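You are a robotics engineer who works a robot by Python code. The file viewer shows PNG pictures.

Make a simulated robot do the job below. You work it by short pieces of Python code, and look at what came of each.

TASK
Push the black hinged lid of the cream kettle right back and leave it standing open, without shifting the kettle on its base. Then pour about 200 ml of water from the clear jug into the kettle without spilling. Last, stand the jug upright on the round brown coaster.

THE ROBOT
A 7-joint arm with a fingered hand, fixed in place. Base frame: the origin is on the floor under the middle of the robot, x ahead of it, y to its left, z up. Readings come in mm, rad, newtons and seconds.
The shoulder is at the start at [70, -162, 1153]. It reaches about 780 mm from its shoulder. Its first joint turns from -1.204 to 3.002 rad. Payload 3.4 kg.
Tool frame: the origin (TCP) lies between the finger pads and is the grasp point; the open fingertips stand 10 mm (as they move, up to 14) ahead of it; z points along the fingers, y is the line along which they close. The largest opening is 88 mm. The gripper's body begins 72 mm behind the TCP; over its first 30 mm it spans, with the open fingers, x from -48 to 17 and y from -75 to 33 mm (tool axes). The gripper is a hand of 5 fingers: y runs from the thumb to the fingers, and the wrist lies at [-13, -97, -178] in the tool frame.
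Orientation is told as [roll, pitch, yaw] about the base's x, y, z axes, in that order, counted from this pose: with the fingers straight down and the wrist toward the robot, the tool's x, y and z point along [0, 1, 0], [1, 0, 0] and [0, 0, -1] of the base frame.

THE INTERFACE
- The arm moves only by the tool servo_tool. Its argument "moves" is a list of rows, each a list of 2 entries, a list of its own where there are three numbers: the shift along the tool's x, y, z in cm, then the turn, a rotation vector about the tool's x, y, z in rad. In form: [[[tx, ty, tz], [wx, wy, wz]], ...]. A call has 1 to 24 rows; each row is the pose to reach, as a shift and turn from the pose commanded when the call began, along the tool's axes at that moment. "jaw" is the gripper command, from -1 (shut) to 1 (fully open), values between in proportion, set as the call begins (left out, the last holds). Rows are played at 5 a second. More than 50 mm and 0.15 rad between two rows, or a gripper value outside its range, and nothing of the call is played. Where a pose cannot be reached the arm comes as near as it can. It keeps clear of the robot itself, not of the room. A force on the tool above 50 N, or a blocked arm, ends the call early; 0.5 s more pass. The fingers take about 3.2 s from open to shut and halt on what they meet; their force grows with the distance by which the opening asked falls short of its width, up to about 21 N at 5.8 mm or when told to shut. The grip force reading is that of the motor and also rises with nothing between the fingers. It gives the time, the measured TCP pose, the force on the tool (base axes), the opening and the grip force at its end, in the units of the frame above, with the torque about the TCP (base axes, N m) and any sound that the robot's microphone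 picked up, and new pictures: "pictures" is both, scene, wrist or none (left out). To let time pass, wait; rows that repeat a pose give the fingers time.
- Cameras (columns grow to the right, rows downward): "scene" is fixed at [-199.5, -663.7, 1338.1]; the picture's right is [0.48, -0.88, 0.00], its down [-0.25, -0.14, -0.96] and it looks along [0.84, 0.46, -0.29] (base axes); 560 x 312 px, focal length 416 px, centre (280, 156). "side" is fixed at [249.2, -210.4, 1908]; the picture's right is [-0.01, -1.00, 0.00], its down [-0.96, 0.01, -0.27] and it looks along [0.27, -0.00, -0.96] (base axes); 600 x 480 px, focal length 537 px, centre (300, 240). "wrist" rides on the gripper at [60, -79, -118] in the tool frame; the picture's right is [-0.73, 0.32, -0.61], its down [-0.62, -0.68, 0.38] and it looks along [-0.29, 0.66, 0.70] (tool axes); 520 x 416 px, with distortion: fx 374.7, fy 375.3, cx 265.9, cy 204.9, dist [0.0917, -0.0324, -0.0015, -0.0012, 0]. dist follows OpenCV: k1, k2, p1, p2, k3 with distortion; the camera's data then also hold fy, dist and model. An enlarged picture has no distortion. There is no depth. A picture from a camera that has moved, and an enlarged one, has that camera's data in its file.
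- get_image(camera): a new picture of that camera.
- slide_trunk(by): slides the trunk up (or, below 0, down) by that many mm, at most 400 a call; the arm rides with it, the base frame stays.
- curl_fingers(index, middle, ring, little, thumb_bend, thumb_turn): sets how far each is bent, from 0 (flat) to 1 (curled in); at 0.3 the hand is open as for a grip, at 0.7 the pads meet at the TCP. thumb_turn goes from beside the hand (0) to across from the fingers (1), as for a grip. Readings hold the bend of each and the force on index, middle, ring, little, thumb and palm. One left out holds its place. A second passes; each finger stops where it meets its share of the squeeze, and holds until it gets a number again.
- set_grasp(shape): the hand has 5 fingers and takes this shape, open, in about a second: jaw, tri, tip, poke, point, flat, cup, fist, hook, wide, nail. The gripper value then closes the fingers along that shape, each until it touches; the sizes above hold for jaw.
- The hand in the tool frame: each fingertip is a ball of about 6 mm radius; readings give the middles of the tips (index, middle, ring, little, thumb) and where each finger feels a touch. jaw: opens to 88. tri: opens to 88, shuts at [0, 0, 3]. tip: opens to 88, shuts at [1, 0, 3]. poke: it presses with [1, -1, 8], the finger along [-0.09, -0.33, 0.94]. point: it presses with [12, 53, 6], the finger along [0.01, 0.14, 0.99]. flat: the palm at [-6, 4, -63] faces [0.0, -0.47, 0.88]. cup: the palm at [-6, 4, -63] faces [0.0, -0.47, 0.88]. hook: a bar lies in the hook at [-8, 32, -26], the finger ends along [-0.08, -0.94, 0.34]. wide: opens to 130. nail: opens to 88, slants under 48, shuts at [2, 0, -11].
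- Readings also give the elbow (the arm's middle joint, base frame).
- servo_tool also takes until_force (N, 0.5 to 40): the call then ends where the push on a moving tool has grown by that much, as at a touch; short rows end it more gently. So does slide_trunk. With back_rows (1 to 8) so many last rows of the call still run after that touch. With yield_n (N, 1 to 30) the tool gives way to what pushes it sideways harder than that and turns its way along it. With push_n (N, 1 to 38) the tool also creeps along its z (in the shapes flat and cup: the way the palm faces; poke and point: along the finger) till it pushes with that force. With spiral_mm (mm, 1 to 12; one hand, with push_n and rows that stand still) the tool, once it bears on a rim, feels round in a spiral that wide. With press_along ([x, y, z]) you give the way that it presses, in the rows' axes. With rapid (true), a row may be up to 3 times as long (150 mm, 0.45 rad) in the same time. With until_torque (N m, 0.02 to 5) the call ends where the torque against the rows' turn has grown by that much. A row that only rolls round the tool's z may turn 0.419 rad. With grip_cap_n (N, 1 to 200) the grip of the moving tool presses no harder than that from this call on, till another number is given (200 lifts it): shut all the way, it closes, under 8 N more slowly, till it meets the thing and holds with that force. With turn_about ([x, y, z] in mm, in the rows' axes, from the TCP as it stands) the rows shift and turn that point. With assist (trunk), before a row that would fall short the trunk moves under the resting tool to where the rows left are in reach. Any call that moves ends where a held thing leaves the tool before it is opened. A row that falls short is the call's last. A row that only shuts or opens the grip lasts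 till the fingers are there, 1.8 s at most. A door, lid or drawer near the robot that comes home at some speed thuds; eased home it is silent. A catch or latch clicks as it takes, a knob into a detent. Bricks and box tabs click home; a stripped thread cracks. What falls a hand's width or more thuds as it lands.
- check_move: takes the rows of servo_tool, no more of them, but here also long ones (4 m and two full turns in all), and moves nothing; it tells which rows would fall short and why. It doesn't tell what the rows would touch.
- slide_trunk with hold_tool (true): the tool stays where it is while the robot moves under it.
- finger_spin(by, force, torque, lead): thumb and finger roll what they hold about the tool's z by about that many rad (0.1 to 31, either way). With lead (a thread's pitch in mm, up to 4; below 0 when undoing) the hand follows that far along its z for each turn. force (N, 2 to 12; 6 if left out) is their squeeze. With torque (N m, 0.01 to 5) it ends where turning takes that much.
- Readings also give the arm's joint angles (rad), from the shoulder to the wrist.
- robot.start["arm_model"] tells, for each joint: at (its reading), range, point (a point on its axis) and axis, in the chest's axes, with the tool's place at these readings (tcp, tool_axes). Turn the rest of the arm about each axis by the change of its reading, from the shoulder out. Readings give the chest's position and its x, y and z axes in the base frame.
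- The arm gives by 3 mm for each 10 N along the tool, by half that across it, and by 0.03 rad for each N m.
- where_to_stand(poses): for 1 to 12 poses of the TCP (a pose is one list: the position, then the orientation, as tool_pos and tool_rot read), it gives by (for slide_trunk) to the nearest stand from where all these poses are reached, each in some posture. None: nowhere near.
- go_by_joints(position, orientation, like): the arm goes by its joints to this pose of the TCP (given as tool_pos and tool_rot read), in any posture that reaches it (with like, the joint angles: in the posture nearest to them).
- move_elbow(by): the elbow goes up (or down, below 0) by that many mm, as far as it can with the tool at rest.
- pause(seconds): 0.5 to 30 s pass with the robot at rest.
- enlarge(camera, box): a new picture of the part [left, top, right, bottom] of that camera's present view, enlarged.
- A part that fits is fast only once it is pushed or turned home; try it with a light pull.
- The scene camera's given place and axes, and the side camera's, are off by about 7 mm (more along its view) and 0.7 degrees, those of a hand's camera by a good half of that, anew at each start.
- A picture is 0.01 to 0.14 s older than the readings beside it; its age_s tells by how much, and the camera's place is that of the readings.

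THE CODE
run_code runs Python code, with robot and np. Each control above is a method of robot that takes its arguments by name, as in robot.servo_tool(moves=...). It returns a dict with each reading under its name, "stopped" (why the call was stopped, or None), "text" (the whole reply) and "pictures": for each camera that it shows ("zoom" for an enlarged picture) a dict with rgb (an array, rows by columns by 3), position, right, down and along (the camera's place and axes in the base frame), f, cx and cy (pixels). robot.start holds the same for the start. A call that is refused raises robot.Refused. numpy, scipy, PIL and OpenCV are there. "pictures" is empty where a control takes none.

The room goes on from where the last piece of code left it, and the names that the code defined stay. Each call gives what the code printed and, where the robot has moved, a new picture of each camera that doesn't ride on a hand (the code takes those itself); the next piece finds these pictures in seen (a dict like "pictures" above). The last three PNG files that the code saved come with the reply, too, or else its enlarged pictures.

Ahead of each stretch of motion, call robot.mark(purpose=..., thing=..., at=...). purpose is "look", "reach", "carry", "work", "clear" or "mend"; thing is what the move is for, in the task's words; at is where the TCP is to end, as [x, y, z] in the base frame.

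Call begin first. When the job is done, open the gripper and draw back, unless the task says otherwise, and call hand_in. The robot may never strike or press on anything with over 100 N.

Request:
begin()

```text
The code runs in /workdir/runs/start0.
clock: 0.0
tool_pos: [260.7, -352.6, 1317.9]
tool_rot: [0.003, -0.003, 0.001]
force: [-0.1, 0.4, -0.4]
wrist_torque: [0.01, 0.0, 0.01]
opening: 87.7
grip_force: 0.0
shape: jaw
bend: [0.3, 0.3, 0.3, 0.3, 0.3, 0.97]
finger forces: [0.0, 0.0, 0.0, 0.0, 0.1, 0.0]
fingertips: [[5.8, 49.2, 1.5], [-8.8, 50.3, 3.6], [-22.3, 50.2, -0.1], [-36.1, 47.3, -15.5], [-0.2, -50.1, 0.0]]
joint angles: [0.681, 2.452, -0.077, 1.763, 2.44, -1.408, 0.065]
elbow: [-58.6, -359.1, 1353.8]
trunk travel left (down, up): [-639.0, 301.0]
chest position: [-1.1, -2.1, 1152.5]
chest axes: [[1.0, 0.0004, 0.0007], [-0.0004, 1.0, 0.0021], [-0.0007, -0.0021, 1.0]]
at 0 s; pictures: scene, side
```

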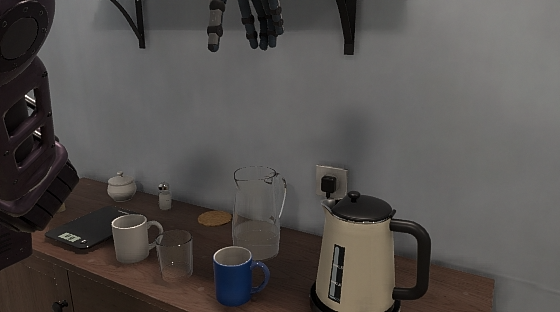

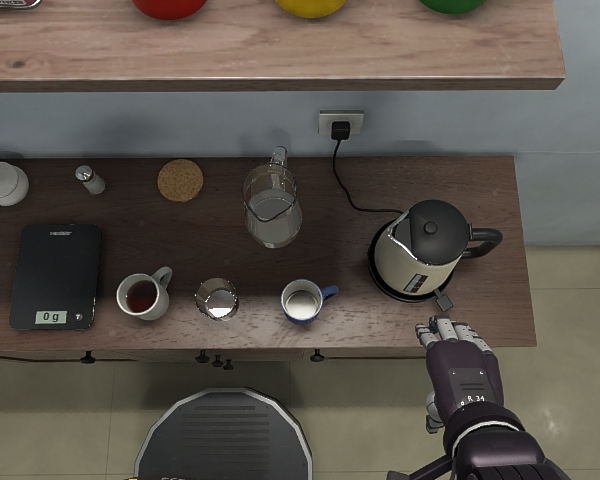

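```python
print(robot.start.keys())
print(robot.start['arm_model'])
for k,v in robot.start['pictures'].items():
    print(k,{a:b for a,b in v.items() if a!='rgb'})
z1=robot.enlarge(camera='side',box=[350,180,520,330])
z2=robot.enlarge(camera='scene',box=[290,170,460,312])
z3=robot.enlarge(camera='scene',box=[200,150,320,280])
print(z1['text'])
```

```text
dict_keys(['stopped', 'text', 'clock', 'tool_pos', 'tool_rot', 'force', 'wrist_torque', 'opening', 'grip_force', 'shape', 'bend', 'finger forces', 'fingertips', 'joint angles', 'elbow', 'trunk travel left (down, up)', 'chest position', 'chest axes', 'pictures', 'arm_model'])
{'at': [0.68068, 2.45131, -0.07662, 1.76278, 2.4391, -1.409, 0.06405], 'range': [[-1.15192, 2.96706], [-0.40143, 2.56563], [-2.56563, 2.56563], [0.03491, 2.51327], [-2.86234, 2.86234], [-1.41372, 1.41372], [-3.00197, 3.00197]], 'point': [[70.8, -92.7, 0.1], [70.8, -159.2, 0.3], [25.8, -218.1, 56.0], [-56.0, -357.2, 202.7], [8.6, -369.9, 261.5], [165.5, -358.5, 343.8], [198.6, -358.6, 299.9]], 'axis': [[0.0, -1.0, 0.0021], [-0.7776, -0.0013, -0.6288], [-0.4848, -0.6355, 0.6009], [-0.3396, 0.7699, 0.5402], [0.8837, 0.0644, 0.4637], [0.051, -0.9978, 0.0414], [0.6017, -0.0023, -0.7987]], 'slides': [False, False, False, False, False, False, False], 'tcp': [262.3, -346.4, 165.9], 'tool_axes': [[0.0001, 1.0, -0.0029], [1.0, -0.0001, -0.0002], [-0.0002, -0.0029, -1.0]]}
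scene {'position': array([-199.5, -663.7, 1338.1]), 'right': array([ 0.4787, -0.878 ,  0.    ]), 'down': array([-0.2526, -0.1377, -0.9577]), 'along': array([ 0.8409,  0.4585, -0.2877]), 'f': 416.2, 'cx': 280.0, 'cy': 156.0, 'age_s': 0.017}
wrist {'position': array([ 180.5, -293. , 1433.7]), 'right': array([ 0.3224, -0.726 ,  0.6074]), 'down': array([-0.6795, -0.6243, -0.3855]), 'along': array([ 0.6591, -0.2884, -0.6946]), 'f': 374.7, 'cx': 265.9, 'cy': 204.9, 'fy': 375.3, 'dist': array([ 0.0917, -0.0324, -0.0015, -0.0012,  0.    ]), 'model': 'radial', 'age_s': 0.051}
side {'position': array([ 249.2, -210.4, 1908. ]), 'right': array([-0.0123, -0.9999,  0.    ]), 'down': array([-0.9639,  0.0119, -0.266 ]), 'along': array([ 0.2659, -0.0033, -0.964 ]), 'f': 537.0, 'cx': 300.0, 'cy': 240.0, 'age_s': 0.055}
3.20 times; it has an f, cx and cy of its own
at 0 s; pictures: 002_zoom.png, 003_zoom.png, 004_zoom.png
```

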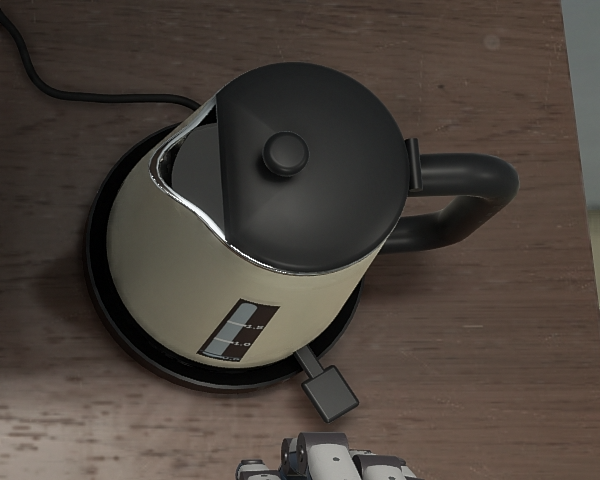

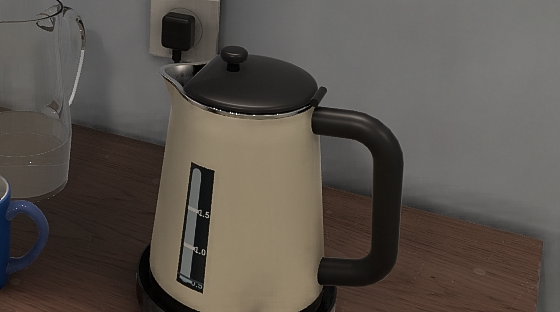

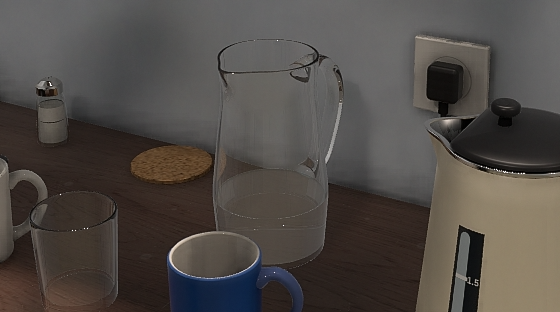

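```python
z4=robot.enlarge(camera='side',box=[210,140,335,260])
z5=robot.enlarge(camera='scene',box=[215,160,305,265])
w=robot.get_image(camera='wrist')
from PIL import Image
Image.fromarray(w['pictures']['wrist']['rgb']).resize((1040,832),Image.LANCZOS).save('w0.png')
Image.fromarray(z4['pictures']['zoom']['rgb']).resize((1200,960),Image.LANCZOS).save('z4.png')
Image.fromarray(z5['pictures']['zoom']['rgb']).resize((1680,936),Image.LANCZOS).save('z5.png')
for z in (z1,z2,z3,z4,z5):
    print({a:b for a,b in z['pictures']['zoom'].items() if a!='rgb'})
```

```text
{'position': array([ 249.2, -210.4, 1908. ]), 'right': array([-0.0123, -0.9999,  0.    ]), 'down': array([-0.9639,  0.0119, -0.266 ]), 'along': array([ 0.2659, -0.0033, -0.964 ]), 'f': 1718.5, 'cx': -132.0, 'cy': 192.0, 'age_s': 0.055}
{'position': array([-199.5, -663.7, 1338.1]), 'right': array([ 0.4787, -0.878 ,  0.    ]), 'down': array([-0.2526, -0.1377, -0.9577]), 'along': array([ 0.8409,  0.4585, -0.2877]), 'f': 914.6, 'cx': 71.3, 'cy': -30.8, 'age_s': 0.017}
{'position': array([-199.5, -663.7, 1338.1]), 'right': array([ 0.4787, -0.878 ,  0.    ]), 'down': array([-0.2526, -0.1377, -0.9577]), 'along': array([ 0.8409,  0.4585, -0.2877]), 'f': 999.0, 'cx': 328.0, 'cy': 14.4, 'age_s': 0.017}
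{'position': array([ 249.2, -210.4, 1908. ]), 'right': array([-0.0123, -0.9999,  0.    ]), 'down': array([-0.9639,  0.0119, -0.266 ]), 'along': array([ 0.2659, -0.0033, -0.964 ]), 'f': 2148.1, 'cx': 410.0, 'cy': 400.0, 'age_s': 0.055}
{'position': array([-199.5, -663.7, 1338.1]), 'right': array([ 0.4787, -0.878 ,  0.    ]), 'down': array([-0.2526, -0.1377, -0.9577]), 'along': array([ 0.8409,  0.4585, -0.2877]), 'f': 1236.8, 'cx': 339.4, 'cy': -11.9, 'age_s': 0.017}
at 0 s; pictures: w0.png, z4.png, z5.png
```

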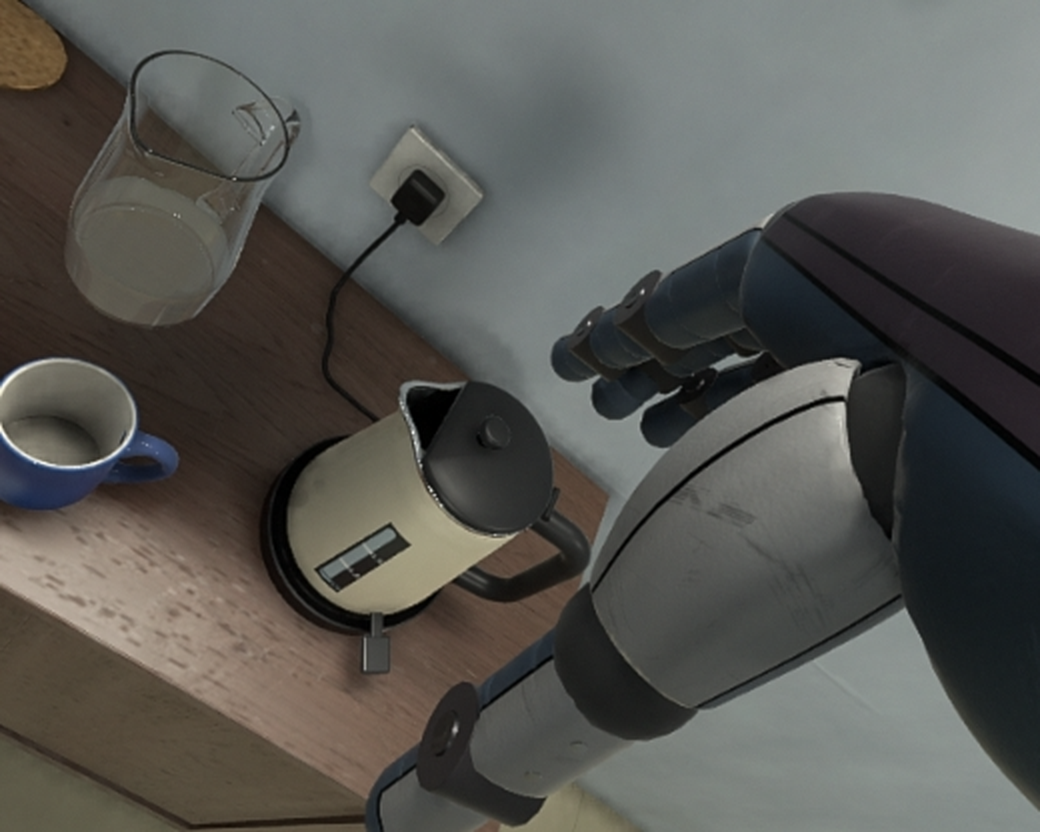

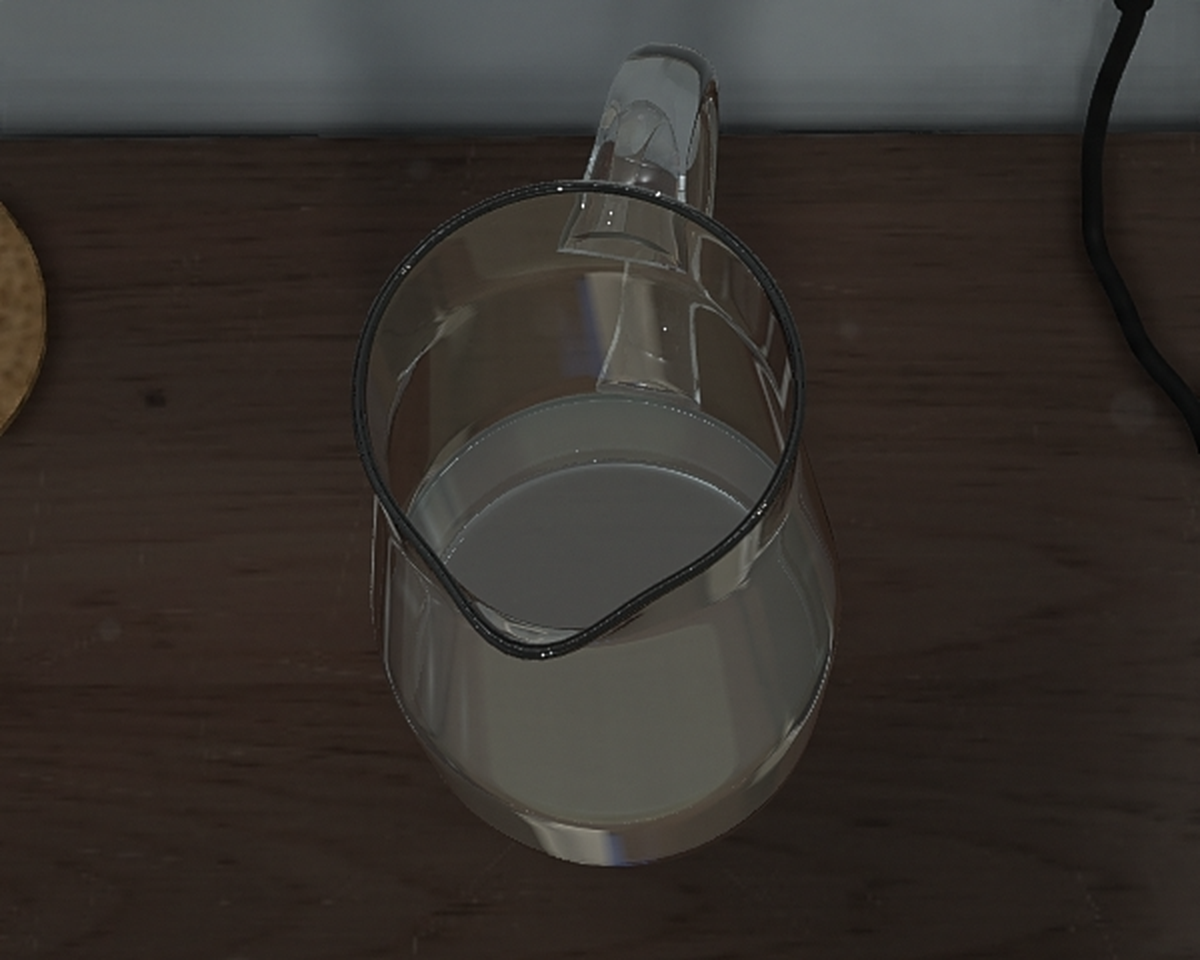

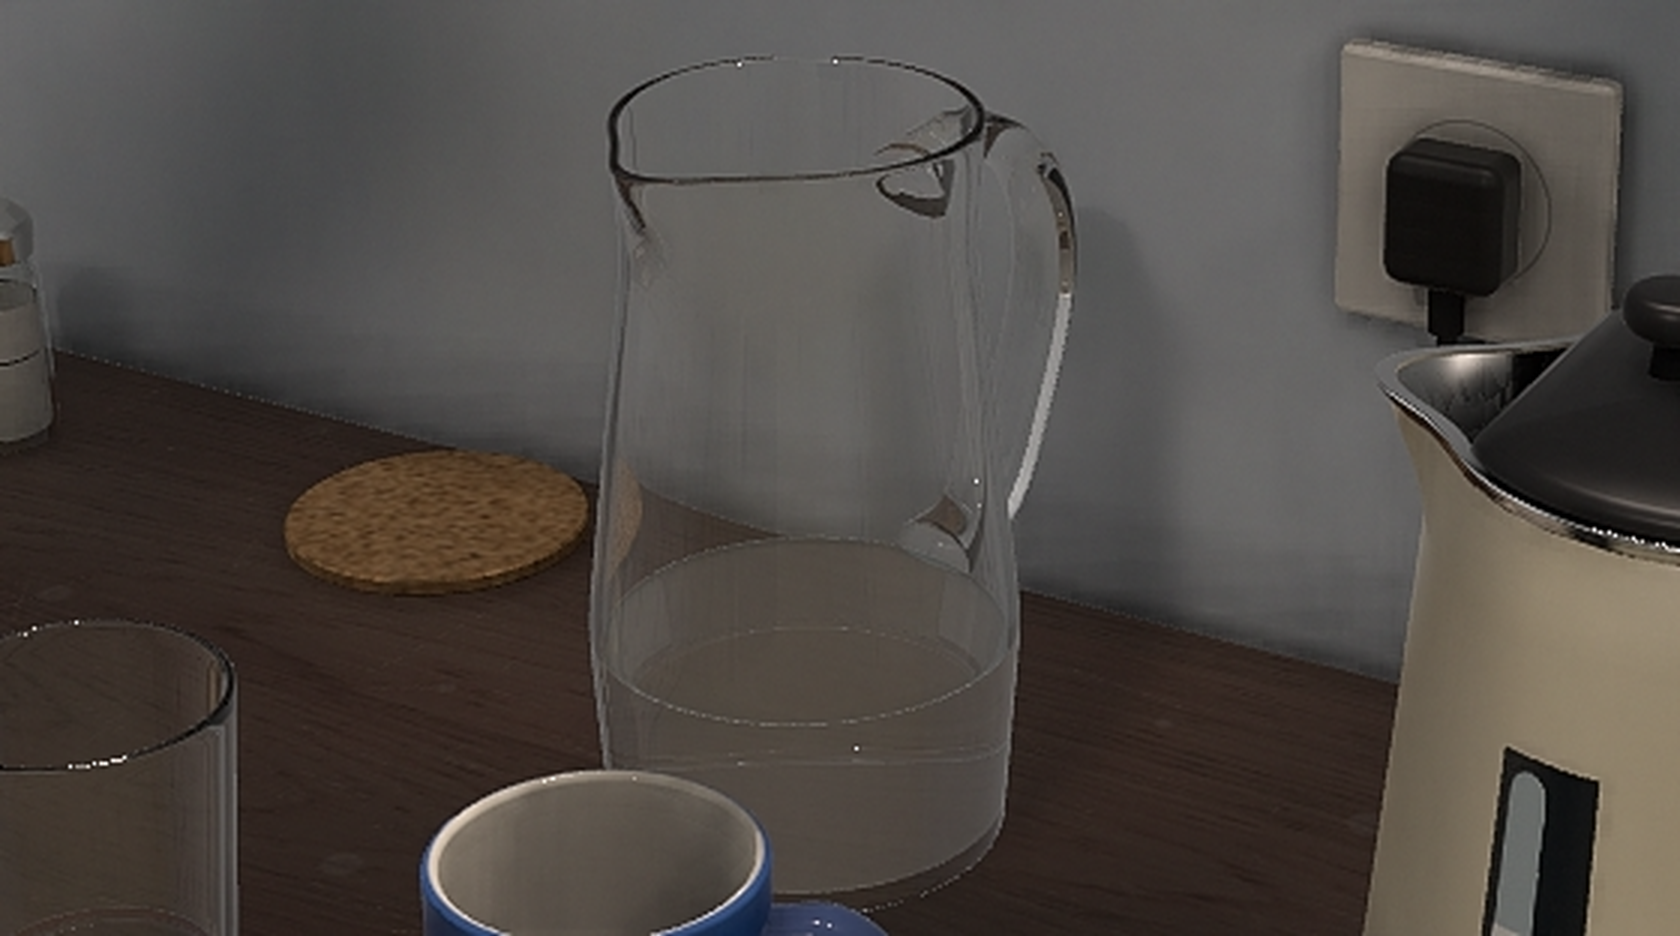

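```python
import cv2
from scipy.spatial.transform import Rotation as Rot
from scipy.optimize import least_squares
np.set_printoptions(precision=3,suppress=True,linewidth=160)
def cam(p): return {a:b for a,b in p.items()}
def ray(c,u,v):
    if 'dist' in c and c['dist'] is not None:
        K=np.array([[c['f'],0,c['cx']],[0,c['fy'],c['cy']],[0,0,1]])
        x,y=cv2.undistortPoints(np.array([[[u,v]]],float),K,np.array(c['dist'],float))[0,0]
    else:
        x=(u-c['cx'])/c['f'];y=(v-c['cy'])/c['f']
    d=np.array(c['along'])+x*np.array(c['right'])+y*np.array(c['down'])
    return np.array(c['position'],float),d/np.linalg.norm(d)
def proj(c,P):
    P=np.atleast_2d(np.array(P,float))-np.array(c['position'])
    q=np.stack([P@c['right'],P@c['down'],P@c['along']],1)
    if 'dist' in c and c['dist'] is not None:
        K=np.array([[c['f'],0,c['cx']],[0,c['fy'],c['cy']],[0,0,1]])
        return cv2.projectPoints(q,np.zeros(3),np.zeros(3),K,np.array(c['dist'],float))[0][:,0]
    return np.stack([c['cx']+c['f']*q[:,0]/q[:,2],c['cy']+c['f']*q[:,1]/q[:,2]],1)
def tri(*obs):
    A=np.zeros((3,3));b=np.zeros(3);R=[]
    for c,u,v in obs:
        o,d=ray(c,u,v);M=np.eye(3)-np.outer(d,d);A+=M;b+=M@o;R.append((o,M))
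    P=np.linalg.solve(A,b)
    return P,[round(float(np.linalg.norm(M@(P-o))),1) for o,M in R]
def onz(c,u,v,z):
    o,d=ray(c,u,v);return o+d*(z-o[2])/d[2]
S=robot.start['pictures']['scene'];D=robot.start['pictures']['side'];W0=w['pictures']['wrist']
Z1,Z2,Z3,Z4,Z5=[z['pictures']['zoom'] for z in (z1,z2,z3,z4,z5)]
print('knob',tri((Z1,285,153),(Z2,234,52),(W0,494/2,431/2)), tri((Z1,285,153),(Z2,234,52)))
print('kettle spout',tri((Z1,150,168),(Z2,161,70),(W0,402/2,385/2)))
print('hinge near',tri((Z1,417,189),(Z2,316,104)))
print('hinge far',tri((Z1,412,139),(Z2,323,89),(W0,556/2,490/2)))
print('coaster',tri((D,180,180),(Z5,437/3,518/3)))
print('jug spout',tri((Z4,538/2,655/2),(Z5,622/3,177/3),(W0,139/2,149/2)))
print('plug',tri((D,341,130),(Z5,1445/3,218/3),(W0,415/2,200/2)))
print('table corner',tri((D,514,155),(S,495,279),(W0,608/2,497/2)))
print('blue mug rim centre',tri((D,301.5,300),(Z3,214,255),(W0,64/2,412/2)))
print('switch',tri((Z1,331,394),(W0,376/2,654/2)))
print('salt top',tri((D,83,172),(Z3,49,80)))
```

```text
knob (array([ 507.937, -434.674, 1044.672]), [3.0, 1.9, 1.7]) (array([ 507.263, -434.626, 1043.94 ]), [2.3, 2.3])
kettle spout (array([ 509.786, -368.02 , 1014.79 ]), [3.0, 1.5, 3.1])
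hinge near (array([ 493.71 , -510.55 , 1017.913]), [2.0, 2.0])
hinge far (array([ 521.711, -509.7  , 1021.25 ]), [2.6, 1.4, 2.1])
coaster (array([693.645,  45.225, 808.815]), [2.5, 2.5])
jug spout (array([ 528.051, -153.141, 1015.991]), [0.8, 0.7, 1.3])
plug (array([ 728.876, -295.673,  964.85 ]), [0.2, 0.2, 0.1])
table corner (array([ 745.97 , -695.249,  805.576]), [2.6, 1.8, 2.0])
blue mug rim centre (array([ 411.721, -217.762,  899.986]), [3.3, 2.6, 0.7])
switch (array([ 404.361, -494.619,  870.619]), [1.5, 1.5])
salt top (array([680.507, 224.644, 890.574]), [2.2, 2.2])
at 0 s; pictures: none, as the robot has not moved
```

```python
def zoom(camname,box,fn=None,scale=2,gain=1.0):
    z=robot.enlarge(camera=camname,box=box)['pictures']['zoom']
    if fn:
        a=z['rgb']
        if gain!=1.0: a=(255*(a/255.)**(1/gain)).astype(np.uint8)
        Image.fromarray(a).resize((a.shape[1]*scale,a.shape[0]*scale),Image.LANCZOS).save(fn)
    return z
K1=zoom('scene',[314,182,407,234],'k1.png',2,1.5)
K2=zoom('side',[382,190,482,270],'k2.png',2,1.5)
K3=zoom('wrist',[195,185,300,275],'k3.png',2,1.5)
for z in (K1,K2,K3): print(z['f'],z['cx'],z['cy'],z['rgb'].shape)
```

```text
2497.4 -203.0 -156.0 (312, 560, 3)
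3222.1 -492.0 300.0 (480, 600, 3)
1745.2 345.0 92.2 (417, 520, 3)
at 0 s; pictures: k1.png, k2.png, k3.png
```

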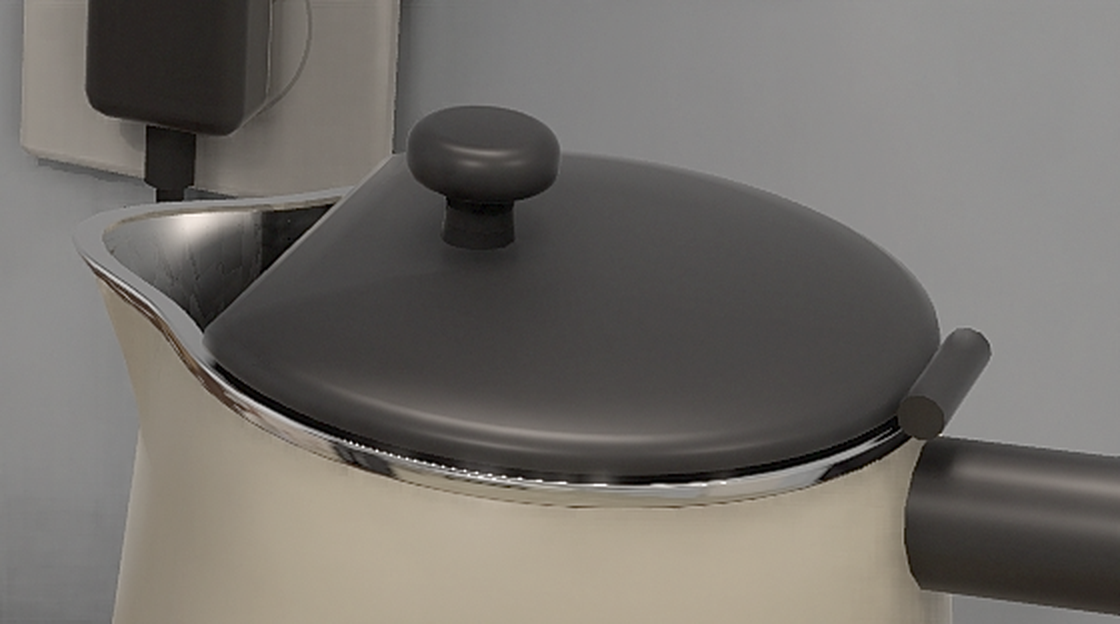

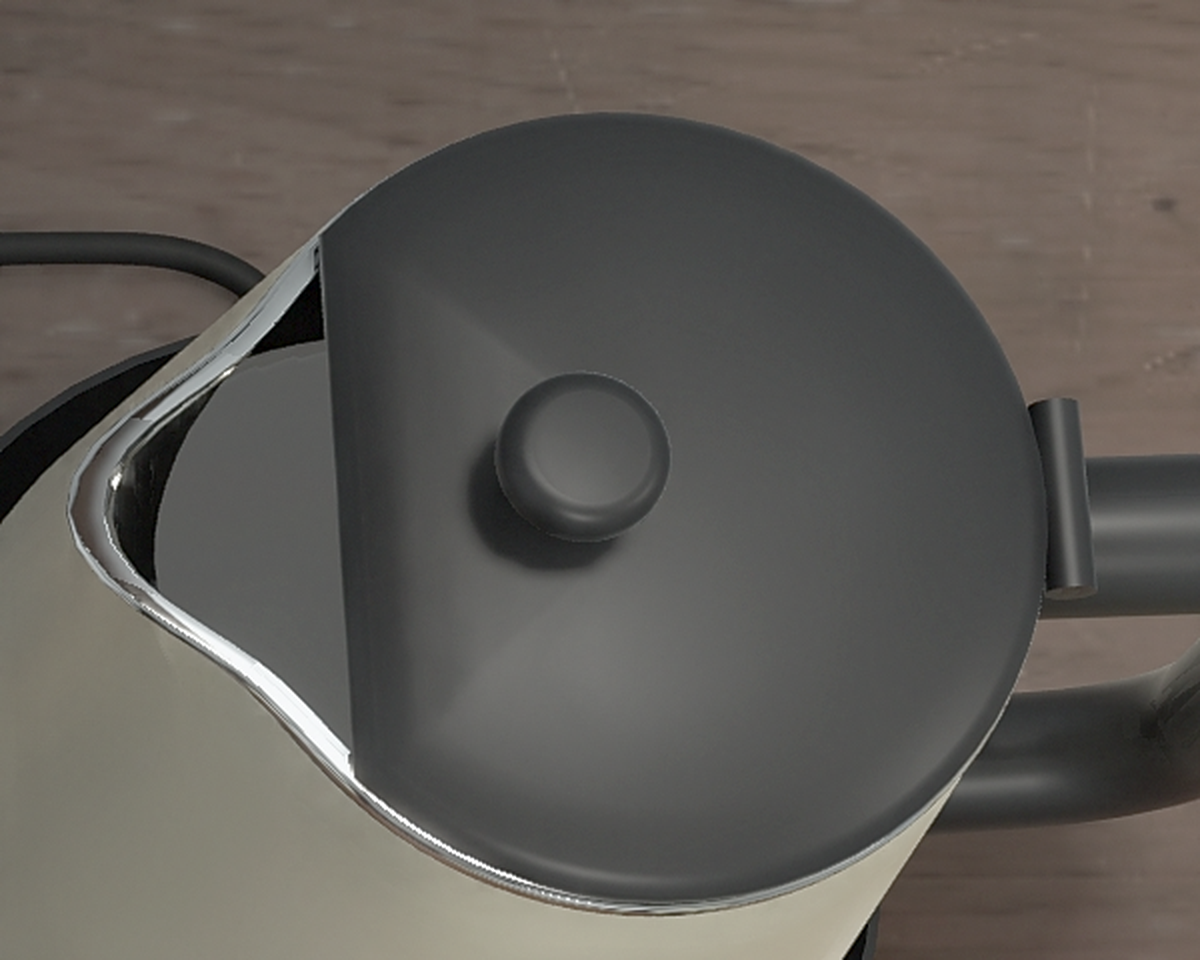

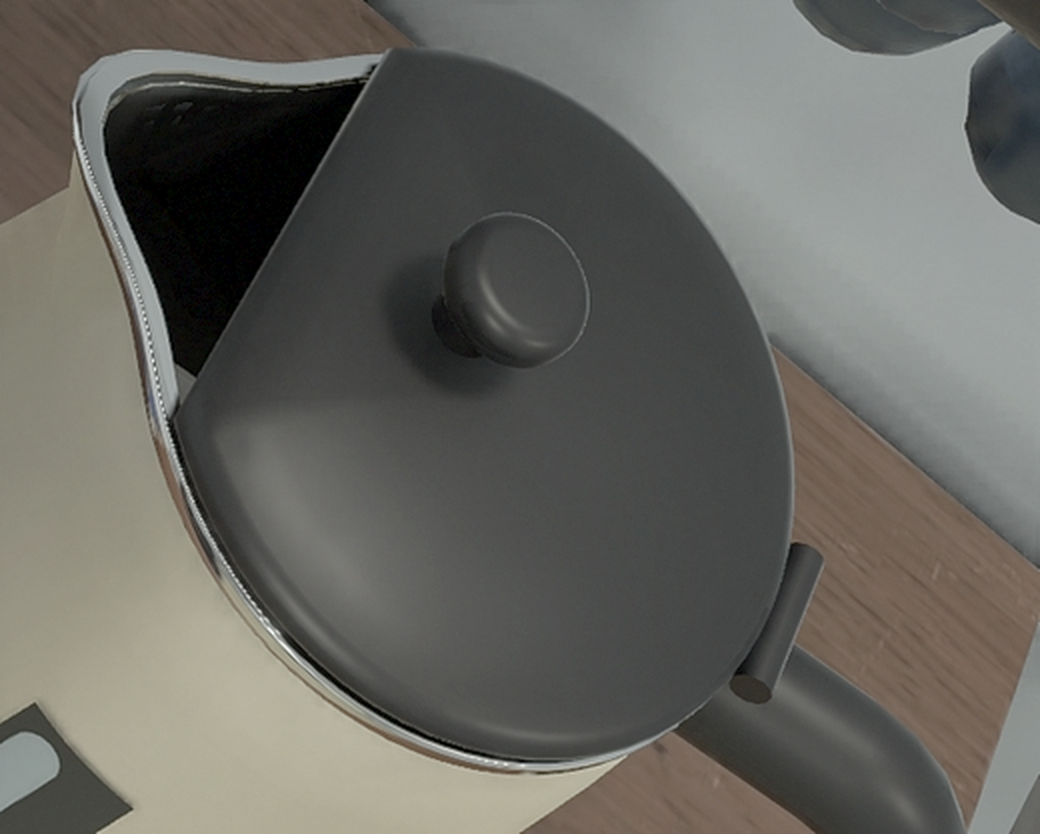

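```python
H1=zoom('scene',[197,2,290,54],'h1.png',2,1.6)
H2=zoom('side',[380,305,560,450],'h2.png',2,1.3)
H3=zoom('wrist',[265,130,385,226],'h3.png',2,1.5)
R0=np.array([[0,1,0],[1,0,0],[0,0,-1.]]).T
def Rof(rpy): return Rot.from_euler('xyz',rpy).as_matrix()@R0
def rpyof(R): return Rot.from_matrix(R@R0.T).as_euler('xyz')
st=robot.start
def tips(r): return np.array(r['tool_pos'])+np.array(r['fingertips'])@Rof(r['tool_rot']).T
T=tips(st);print(T)
for z in (H1,H2,H3): print(proj(z,T)*2, z['f'])
```

```text
[[ 309.898 -346.746 1316.565]
 [ 311.019 -361.339 1314.425]
 [ 310.922 -374.85  1318.084]
 [ 307.99  -388.699 1333.433]
 [ 210.6   -352.85  1317.749]]
[[ 701.378  541.36 ]
 [ 814.739  562.51 ]
 [ 916.386  531.65 ]
 [1011.38   391.589]
 [ 222.186  562.874]] 2497.4
[[296.005 158.55 ]
 [380.617 152.008]
 [468.072 149.183]
 [581.727 156.107]
 [383.014 793.611]] 1777.7
[[ 179.891  484.615]
 [ 341.56   649.448]
 [ 546.109  771.658]
 [ 904.408  862.647]
 [-472.887 2364.024]] 1636.2
at 0 s; pictures: h1.png, h2.png, h3.png
```

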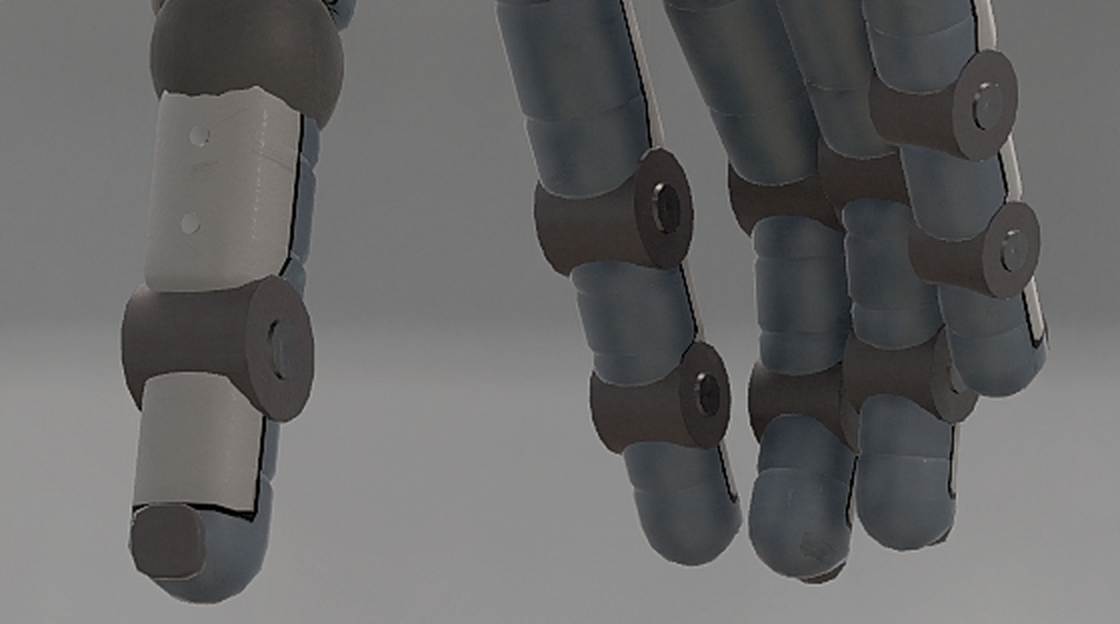

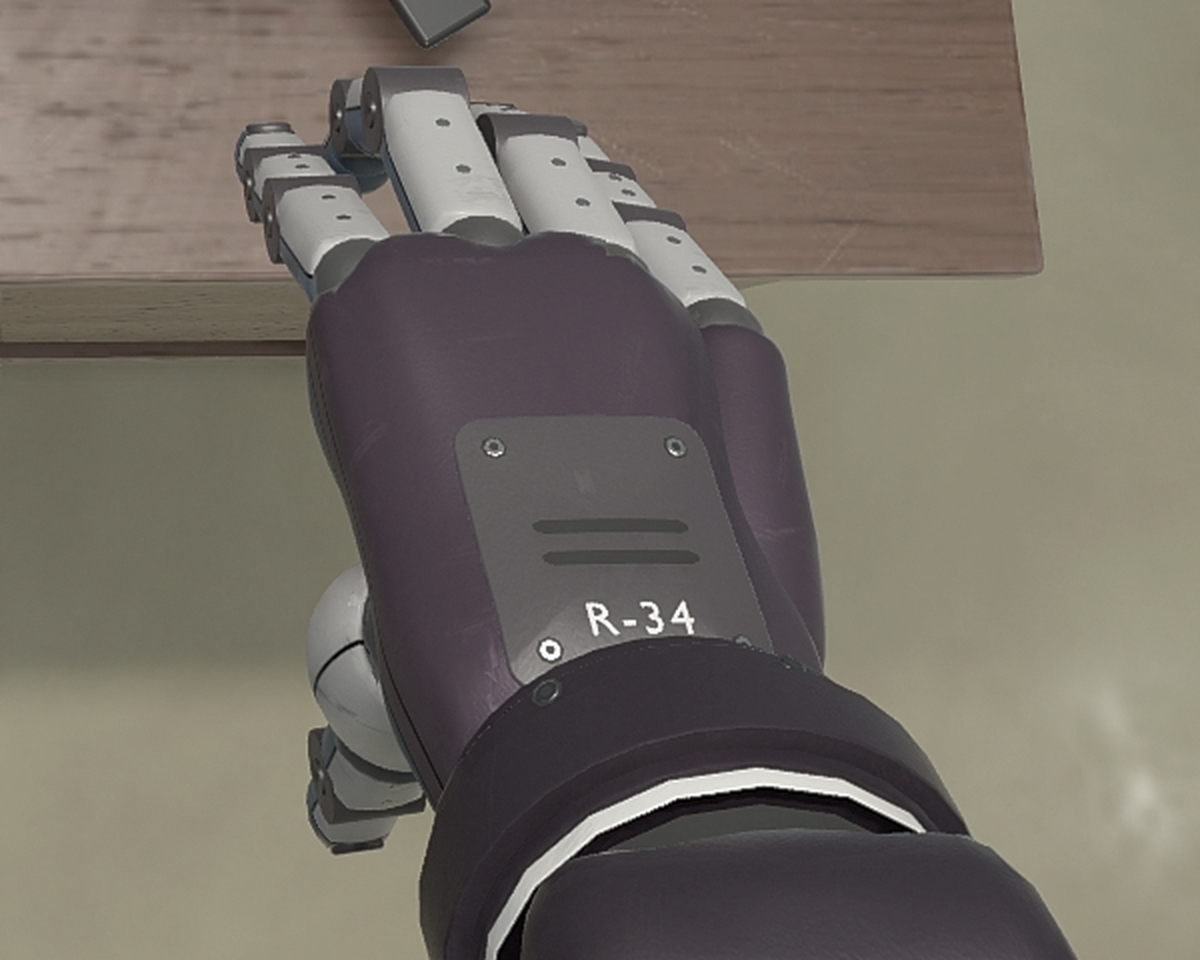

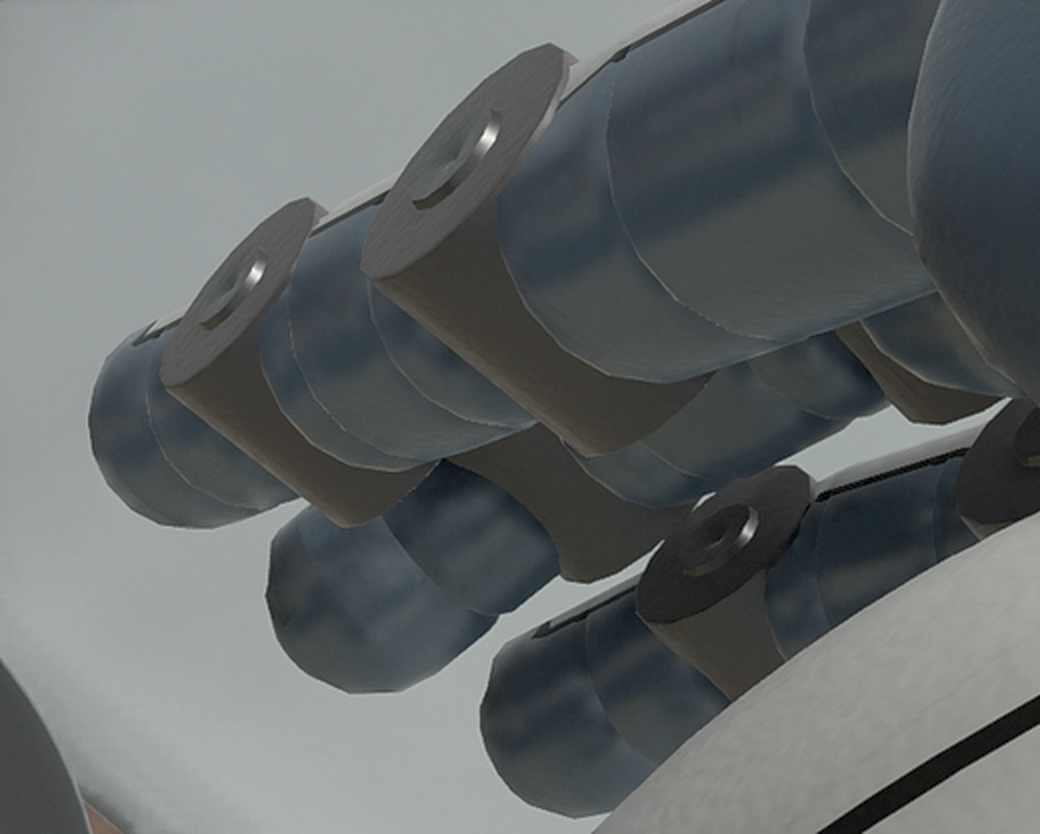

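```python
A1=zoom('scene',[285,155,378,207],'a1.png',2,1.3)
A2=zoom('side',[290,90,390,170],'a2.png',2,1.3)
A3=zoom('wrist',[170,55,260,127],'a3.png',2,1.3)
```

```text
at 0 s; pictures: a1.png, a2.png, a3.png
```

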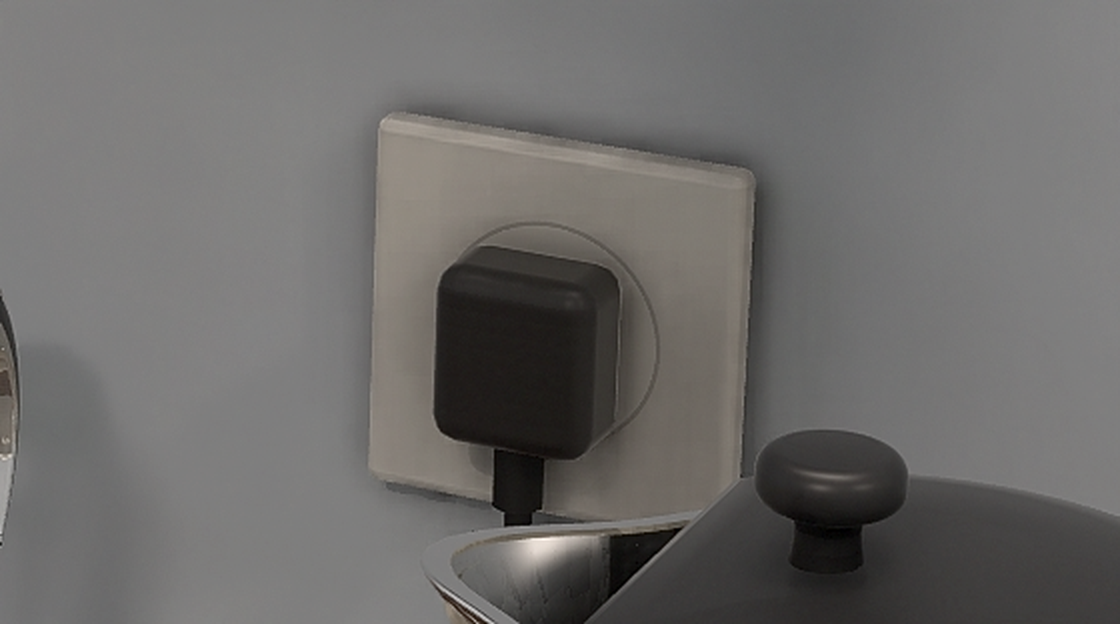

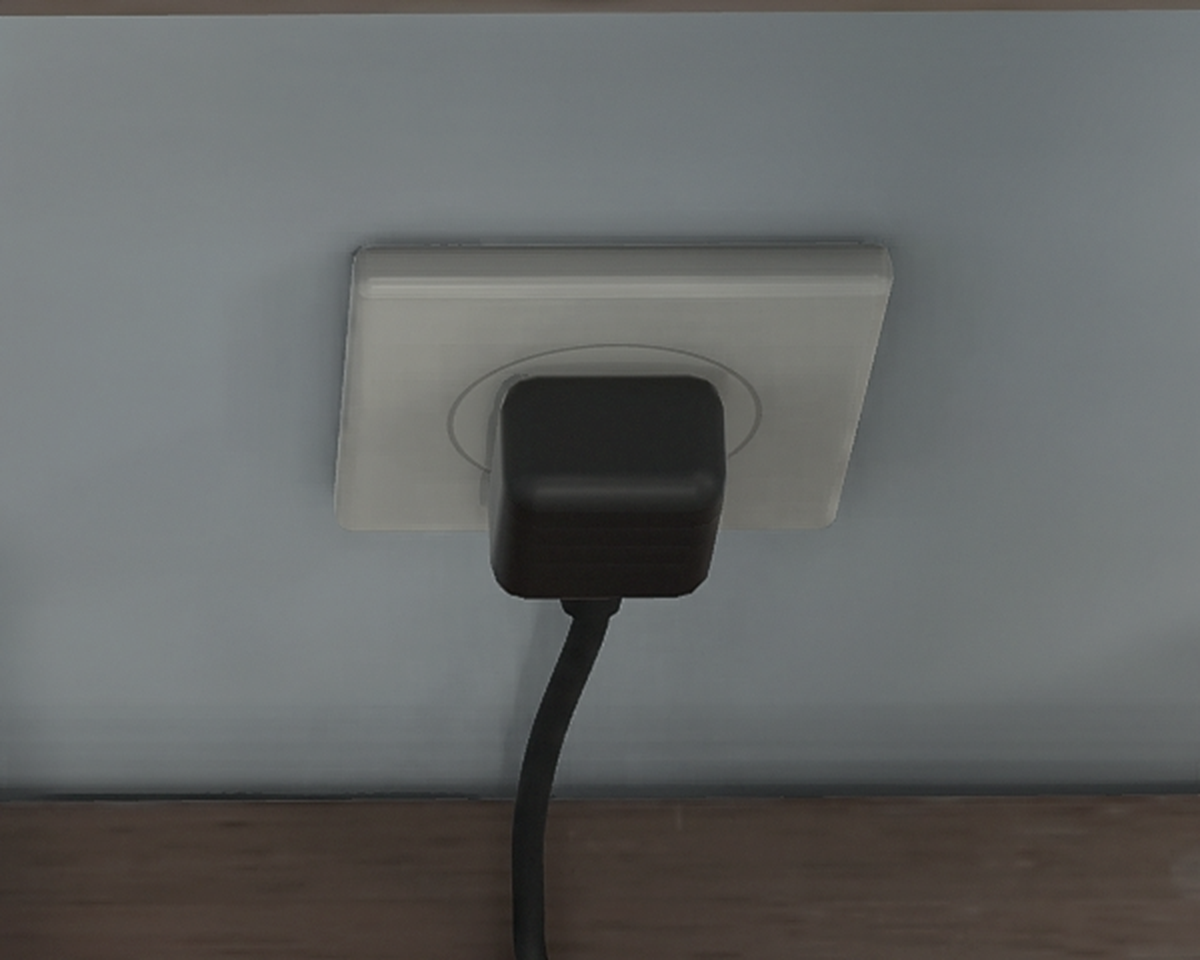

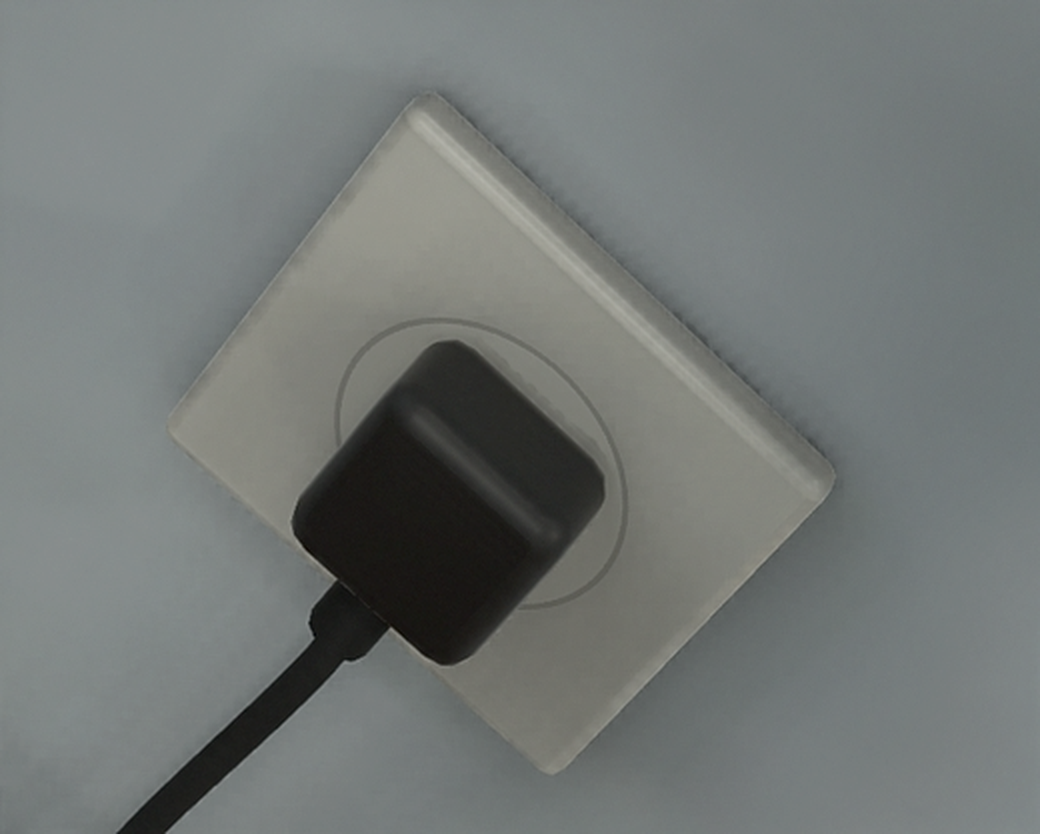

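```python
J1=zoom('scene',[212,162,305,214],'j1.png',2,1.4)
J2=zoom('scene',[195,208,288,260],'j2.png',2,1.6)
J3=zoom('wrist',[5,15,175,170],'j3.png',2,1.4)
```

```text
at 0 s; pictures: j1.png, j2.png, j3.png
```

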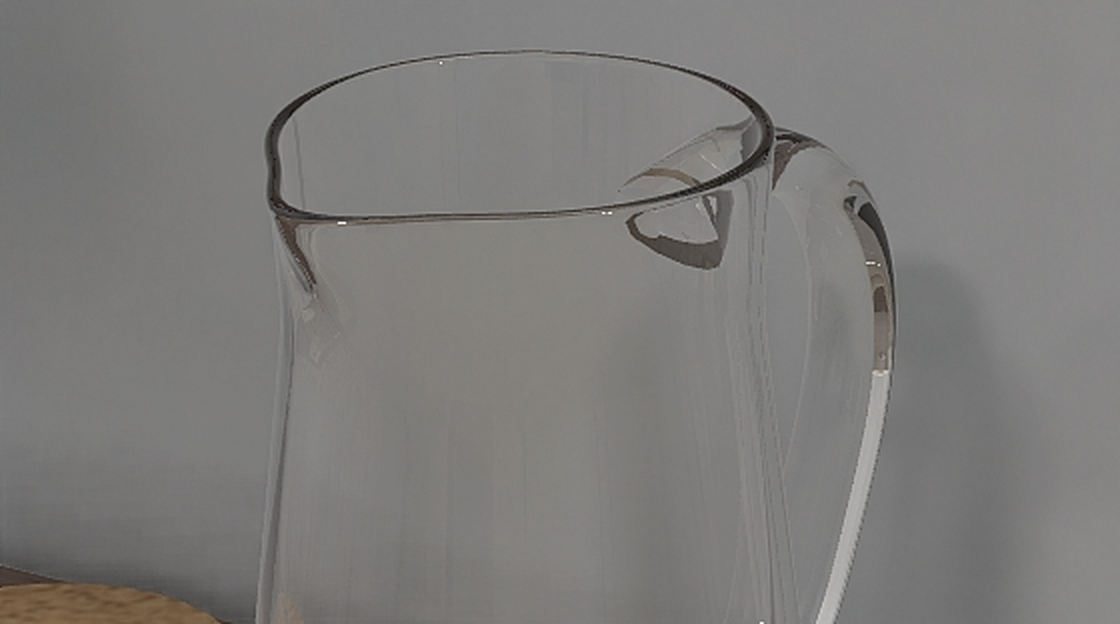

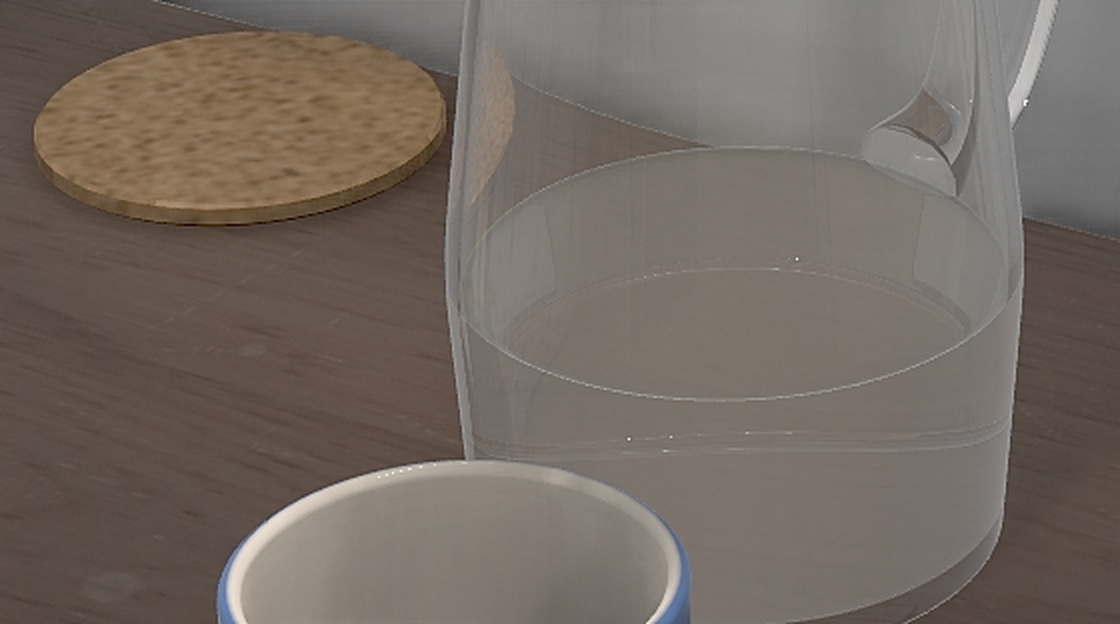

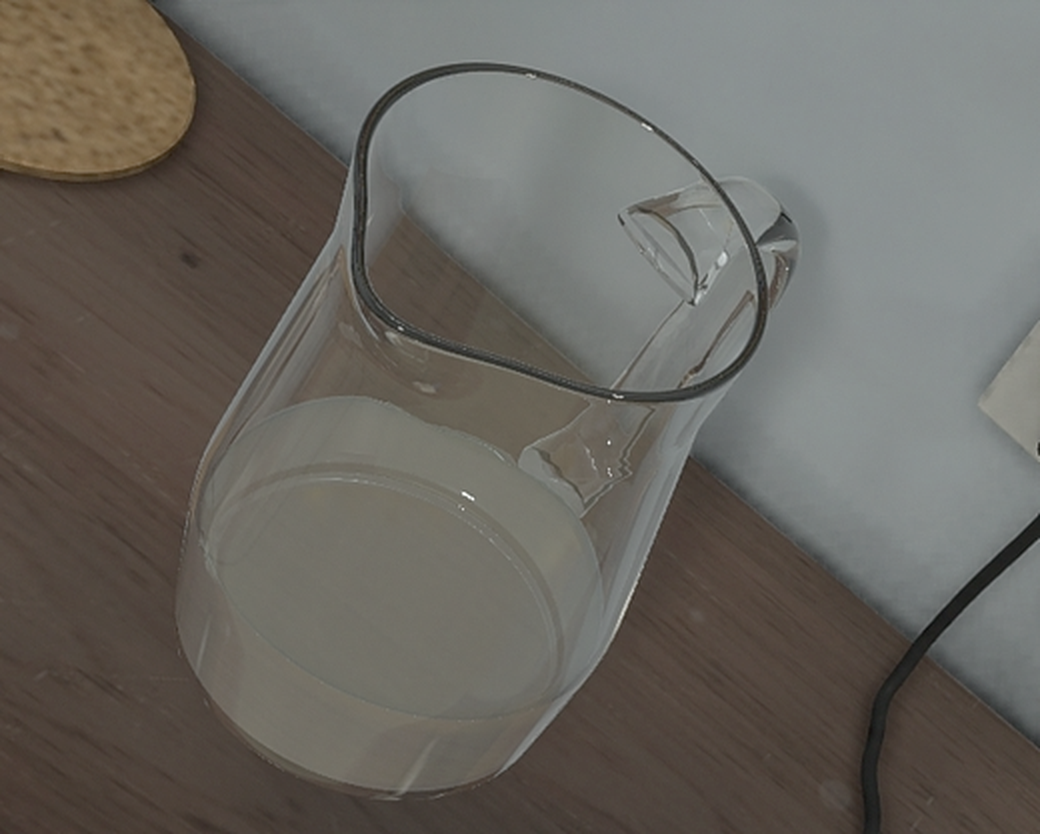

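```python
def which(c):
    p=np.array(c['position'])
    if np.linalg.norm(p-S['position'])<1: return 0
    if np.linalg.norm(p-D['position'])<1: return 1
    return 2
CORR=np.zeros((3,6))
def fix(c,corr=None):
    corr=CORR if corr is None else corr
    k=which(c);B=np.array([c['right'],c['down'],c['along']]).T
    B2=B@Rot.from_rotvec(corr[k,3:]).as_matrix()
    d=dict(c);d['position']=np.array(c['position'])+B@corr[k,:3];d['right'],d['down'],d['along']=B2.T
    return d
pts={
'knob':[(K1,483,155),(K2,583,456),(K3,516,290)],
'hnear':[(K1,921,417),(K2,1072,590),(K3,750,688)],
'hfar':[(K1,969,350),(K2,1053,407),(K3,805,557)],
'lidc1':[(K1,203,343),(K2,356,776),(K3,174,420)],
'sockTL':[(A1,381,124),(A2,356,287),(A3,409,112)],
'sockTR':[(A1,748,184),(A2,888,285),(A3,822,497)],
'sockBL':[(A1,369,473),(A2,337,529),(A3,166,430)],
'sockBR':[(A2,833,526),(A3,552,776)],
'knot':[(Z4,155,398),(J3,189,259)],
'spot':[(Z4,1135,410),(J3,836,797)],
'jspout':[(Z4,533,652),(J1,286,211),(J3,369,304)],
}
known=[(H1,T[0],688,515),(H1,T[1],799,530),(H1,T[2],905,502),(H1,T[3],997,352),(H1,T[4],203,538),
(H3,T[0],198,424),(H3,T[1],372,590),(H3,T[2],582,720),(H2,T[0],268,160),(H2,T[1],352,158),(H2,T[4],350,808)]
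def bundle(pts,known,extra=None):
    names=list(pts)
    X0=np.array([tri(*[(c,u/2,v/2) for c,u,v in pts[n]])[0] for n in names])
    sig=np.array([[4,4,7,.008,.008,.008],[4,4,7,.008,.008,.008],[2.5,2.5,4,.005,.005,.005]])
    def res(x):
        corr=x[:18].reshape(3,6)*sig;X=x[18:].reshape(-1,3);r=list(x[:18])
        def e(c,P,u,v,s):
            f=fix(c,corr);dep=(P-f['position'])@f['along']
            return list((proj(f,P)[0]-[u/2,v/2])*dep/c['f']/s)
        for n,P in zip(names,X):
            for c,u,v in pts[n]: r+=e(c,P,u,v,0.6)
        for c,P,u,v in known: r+=e(c,P,u,v,0.8)
        g=dict(zip(names,X))
        r+=[(g['sockTL'][2]-g['sockTR'][2])/.5,(g['knot'][2]-g['spot'][2])/.5,(g['hnear'][2]-g['hfar'][2])/.3]
        return np.array(r)
    s=least_squares(res,np.r_[np.zeros(18),X0.ravel()])
    return s.x[:18].reshape(3,6)*sig,dict(zip(names,s.x[18:].reshape(-1,3))),s
CORR,G,s=bundle(pts,known)
print(CORR,s.cost,np.abs(s.fun).max())
for n in G: print(n,G[n])
```

```text
[[ 1.571 -1.189  3.291 -0.006  0.    -0.002]
 [ 3.813  1.299  2.209  0.002  0.001 -0.003]
 [ 0.093  2.469  6.535 -0.003 -0.004  0.003]] 15.956712181958343 2.3558504622444962
knob [ 508.591 -438.642 1039.23 ]
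hnear [ 494.583 -512.654 1017.026]
hfar [ 522.202 -512.834 1017.018]
lidc1 [ 467.998 -408.84  1016.573]
sockTL [ 745.44  -258.293  999.931]
sockTR [ 745.328 -341.193 1000.027]
sockBL [ 744.794 -258.233  919.358]
sockBR [ 743.763 -340.899  920.484]
knot [673.212 -38.554 798.373]
spot [ 667.304 -307.348  798.416]
jspout [ 530.445 -154.935 1011.95 ]
at 0 s; pictures: none, as the robot has not moved
```

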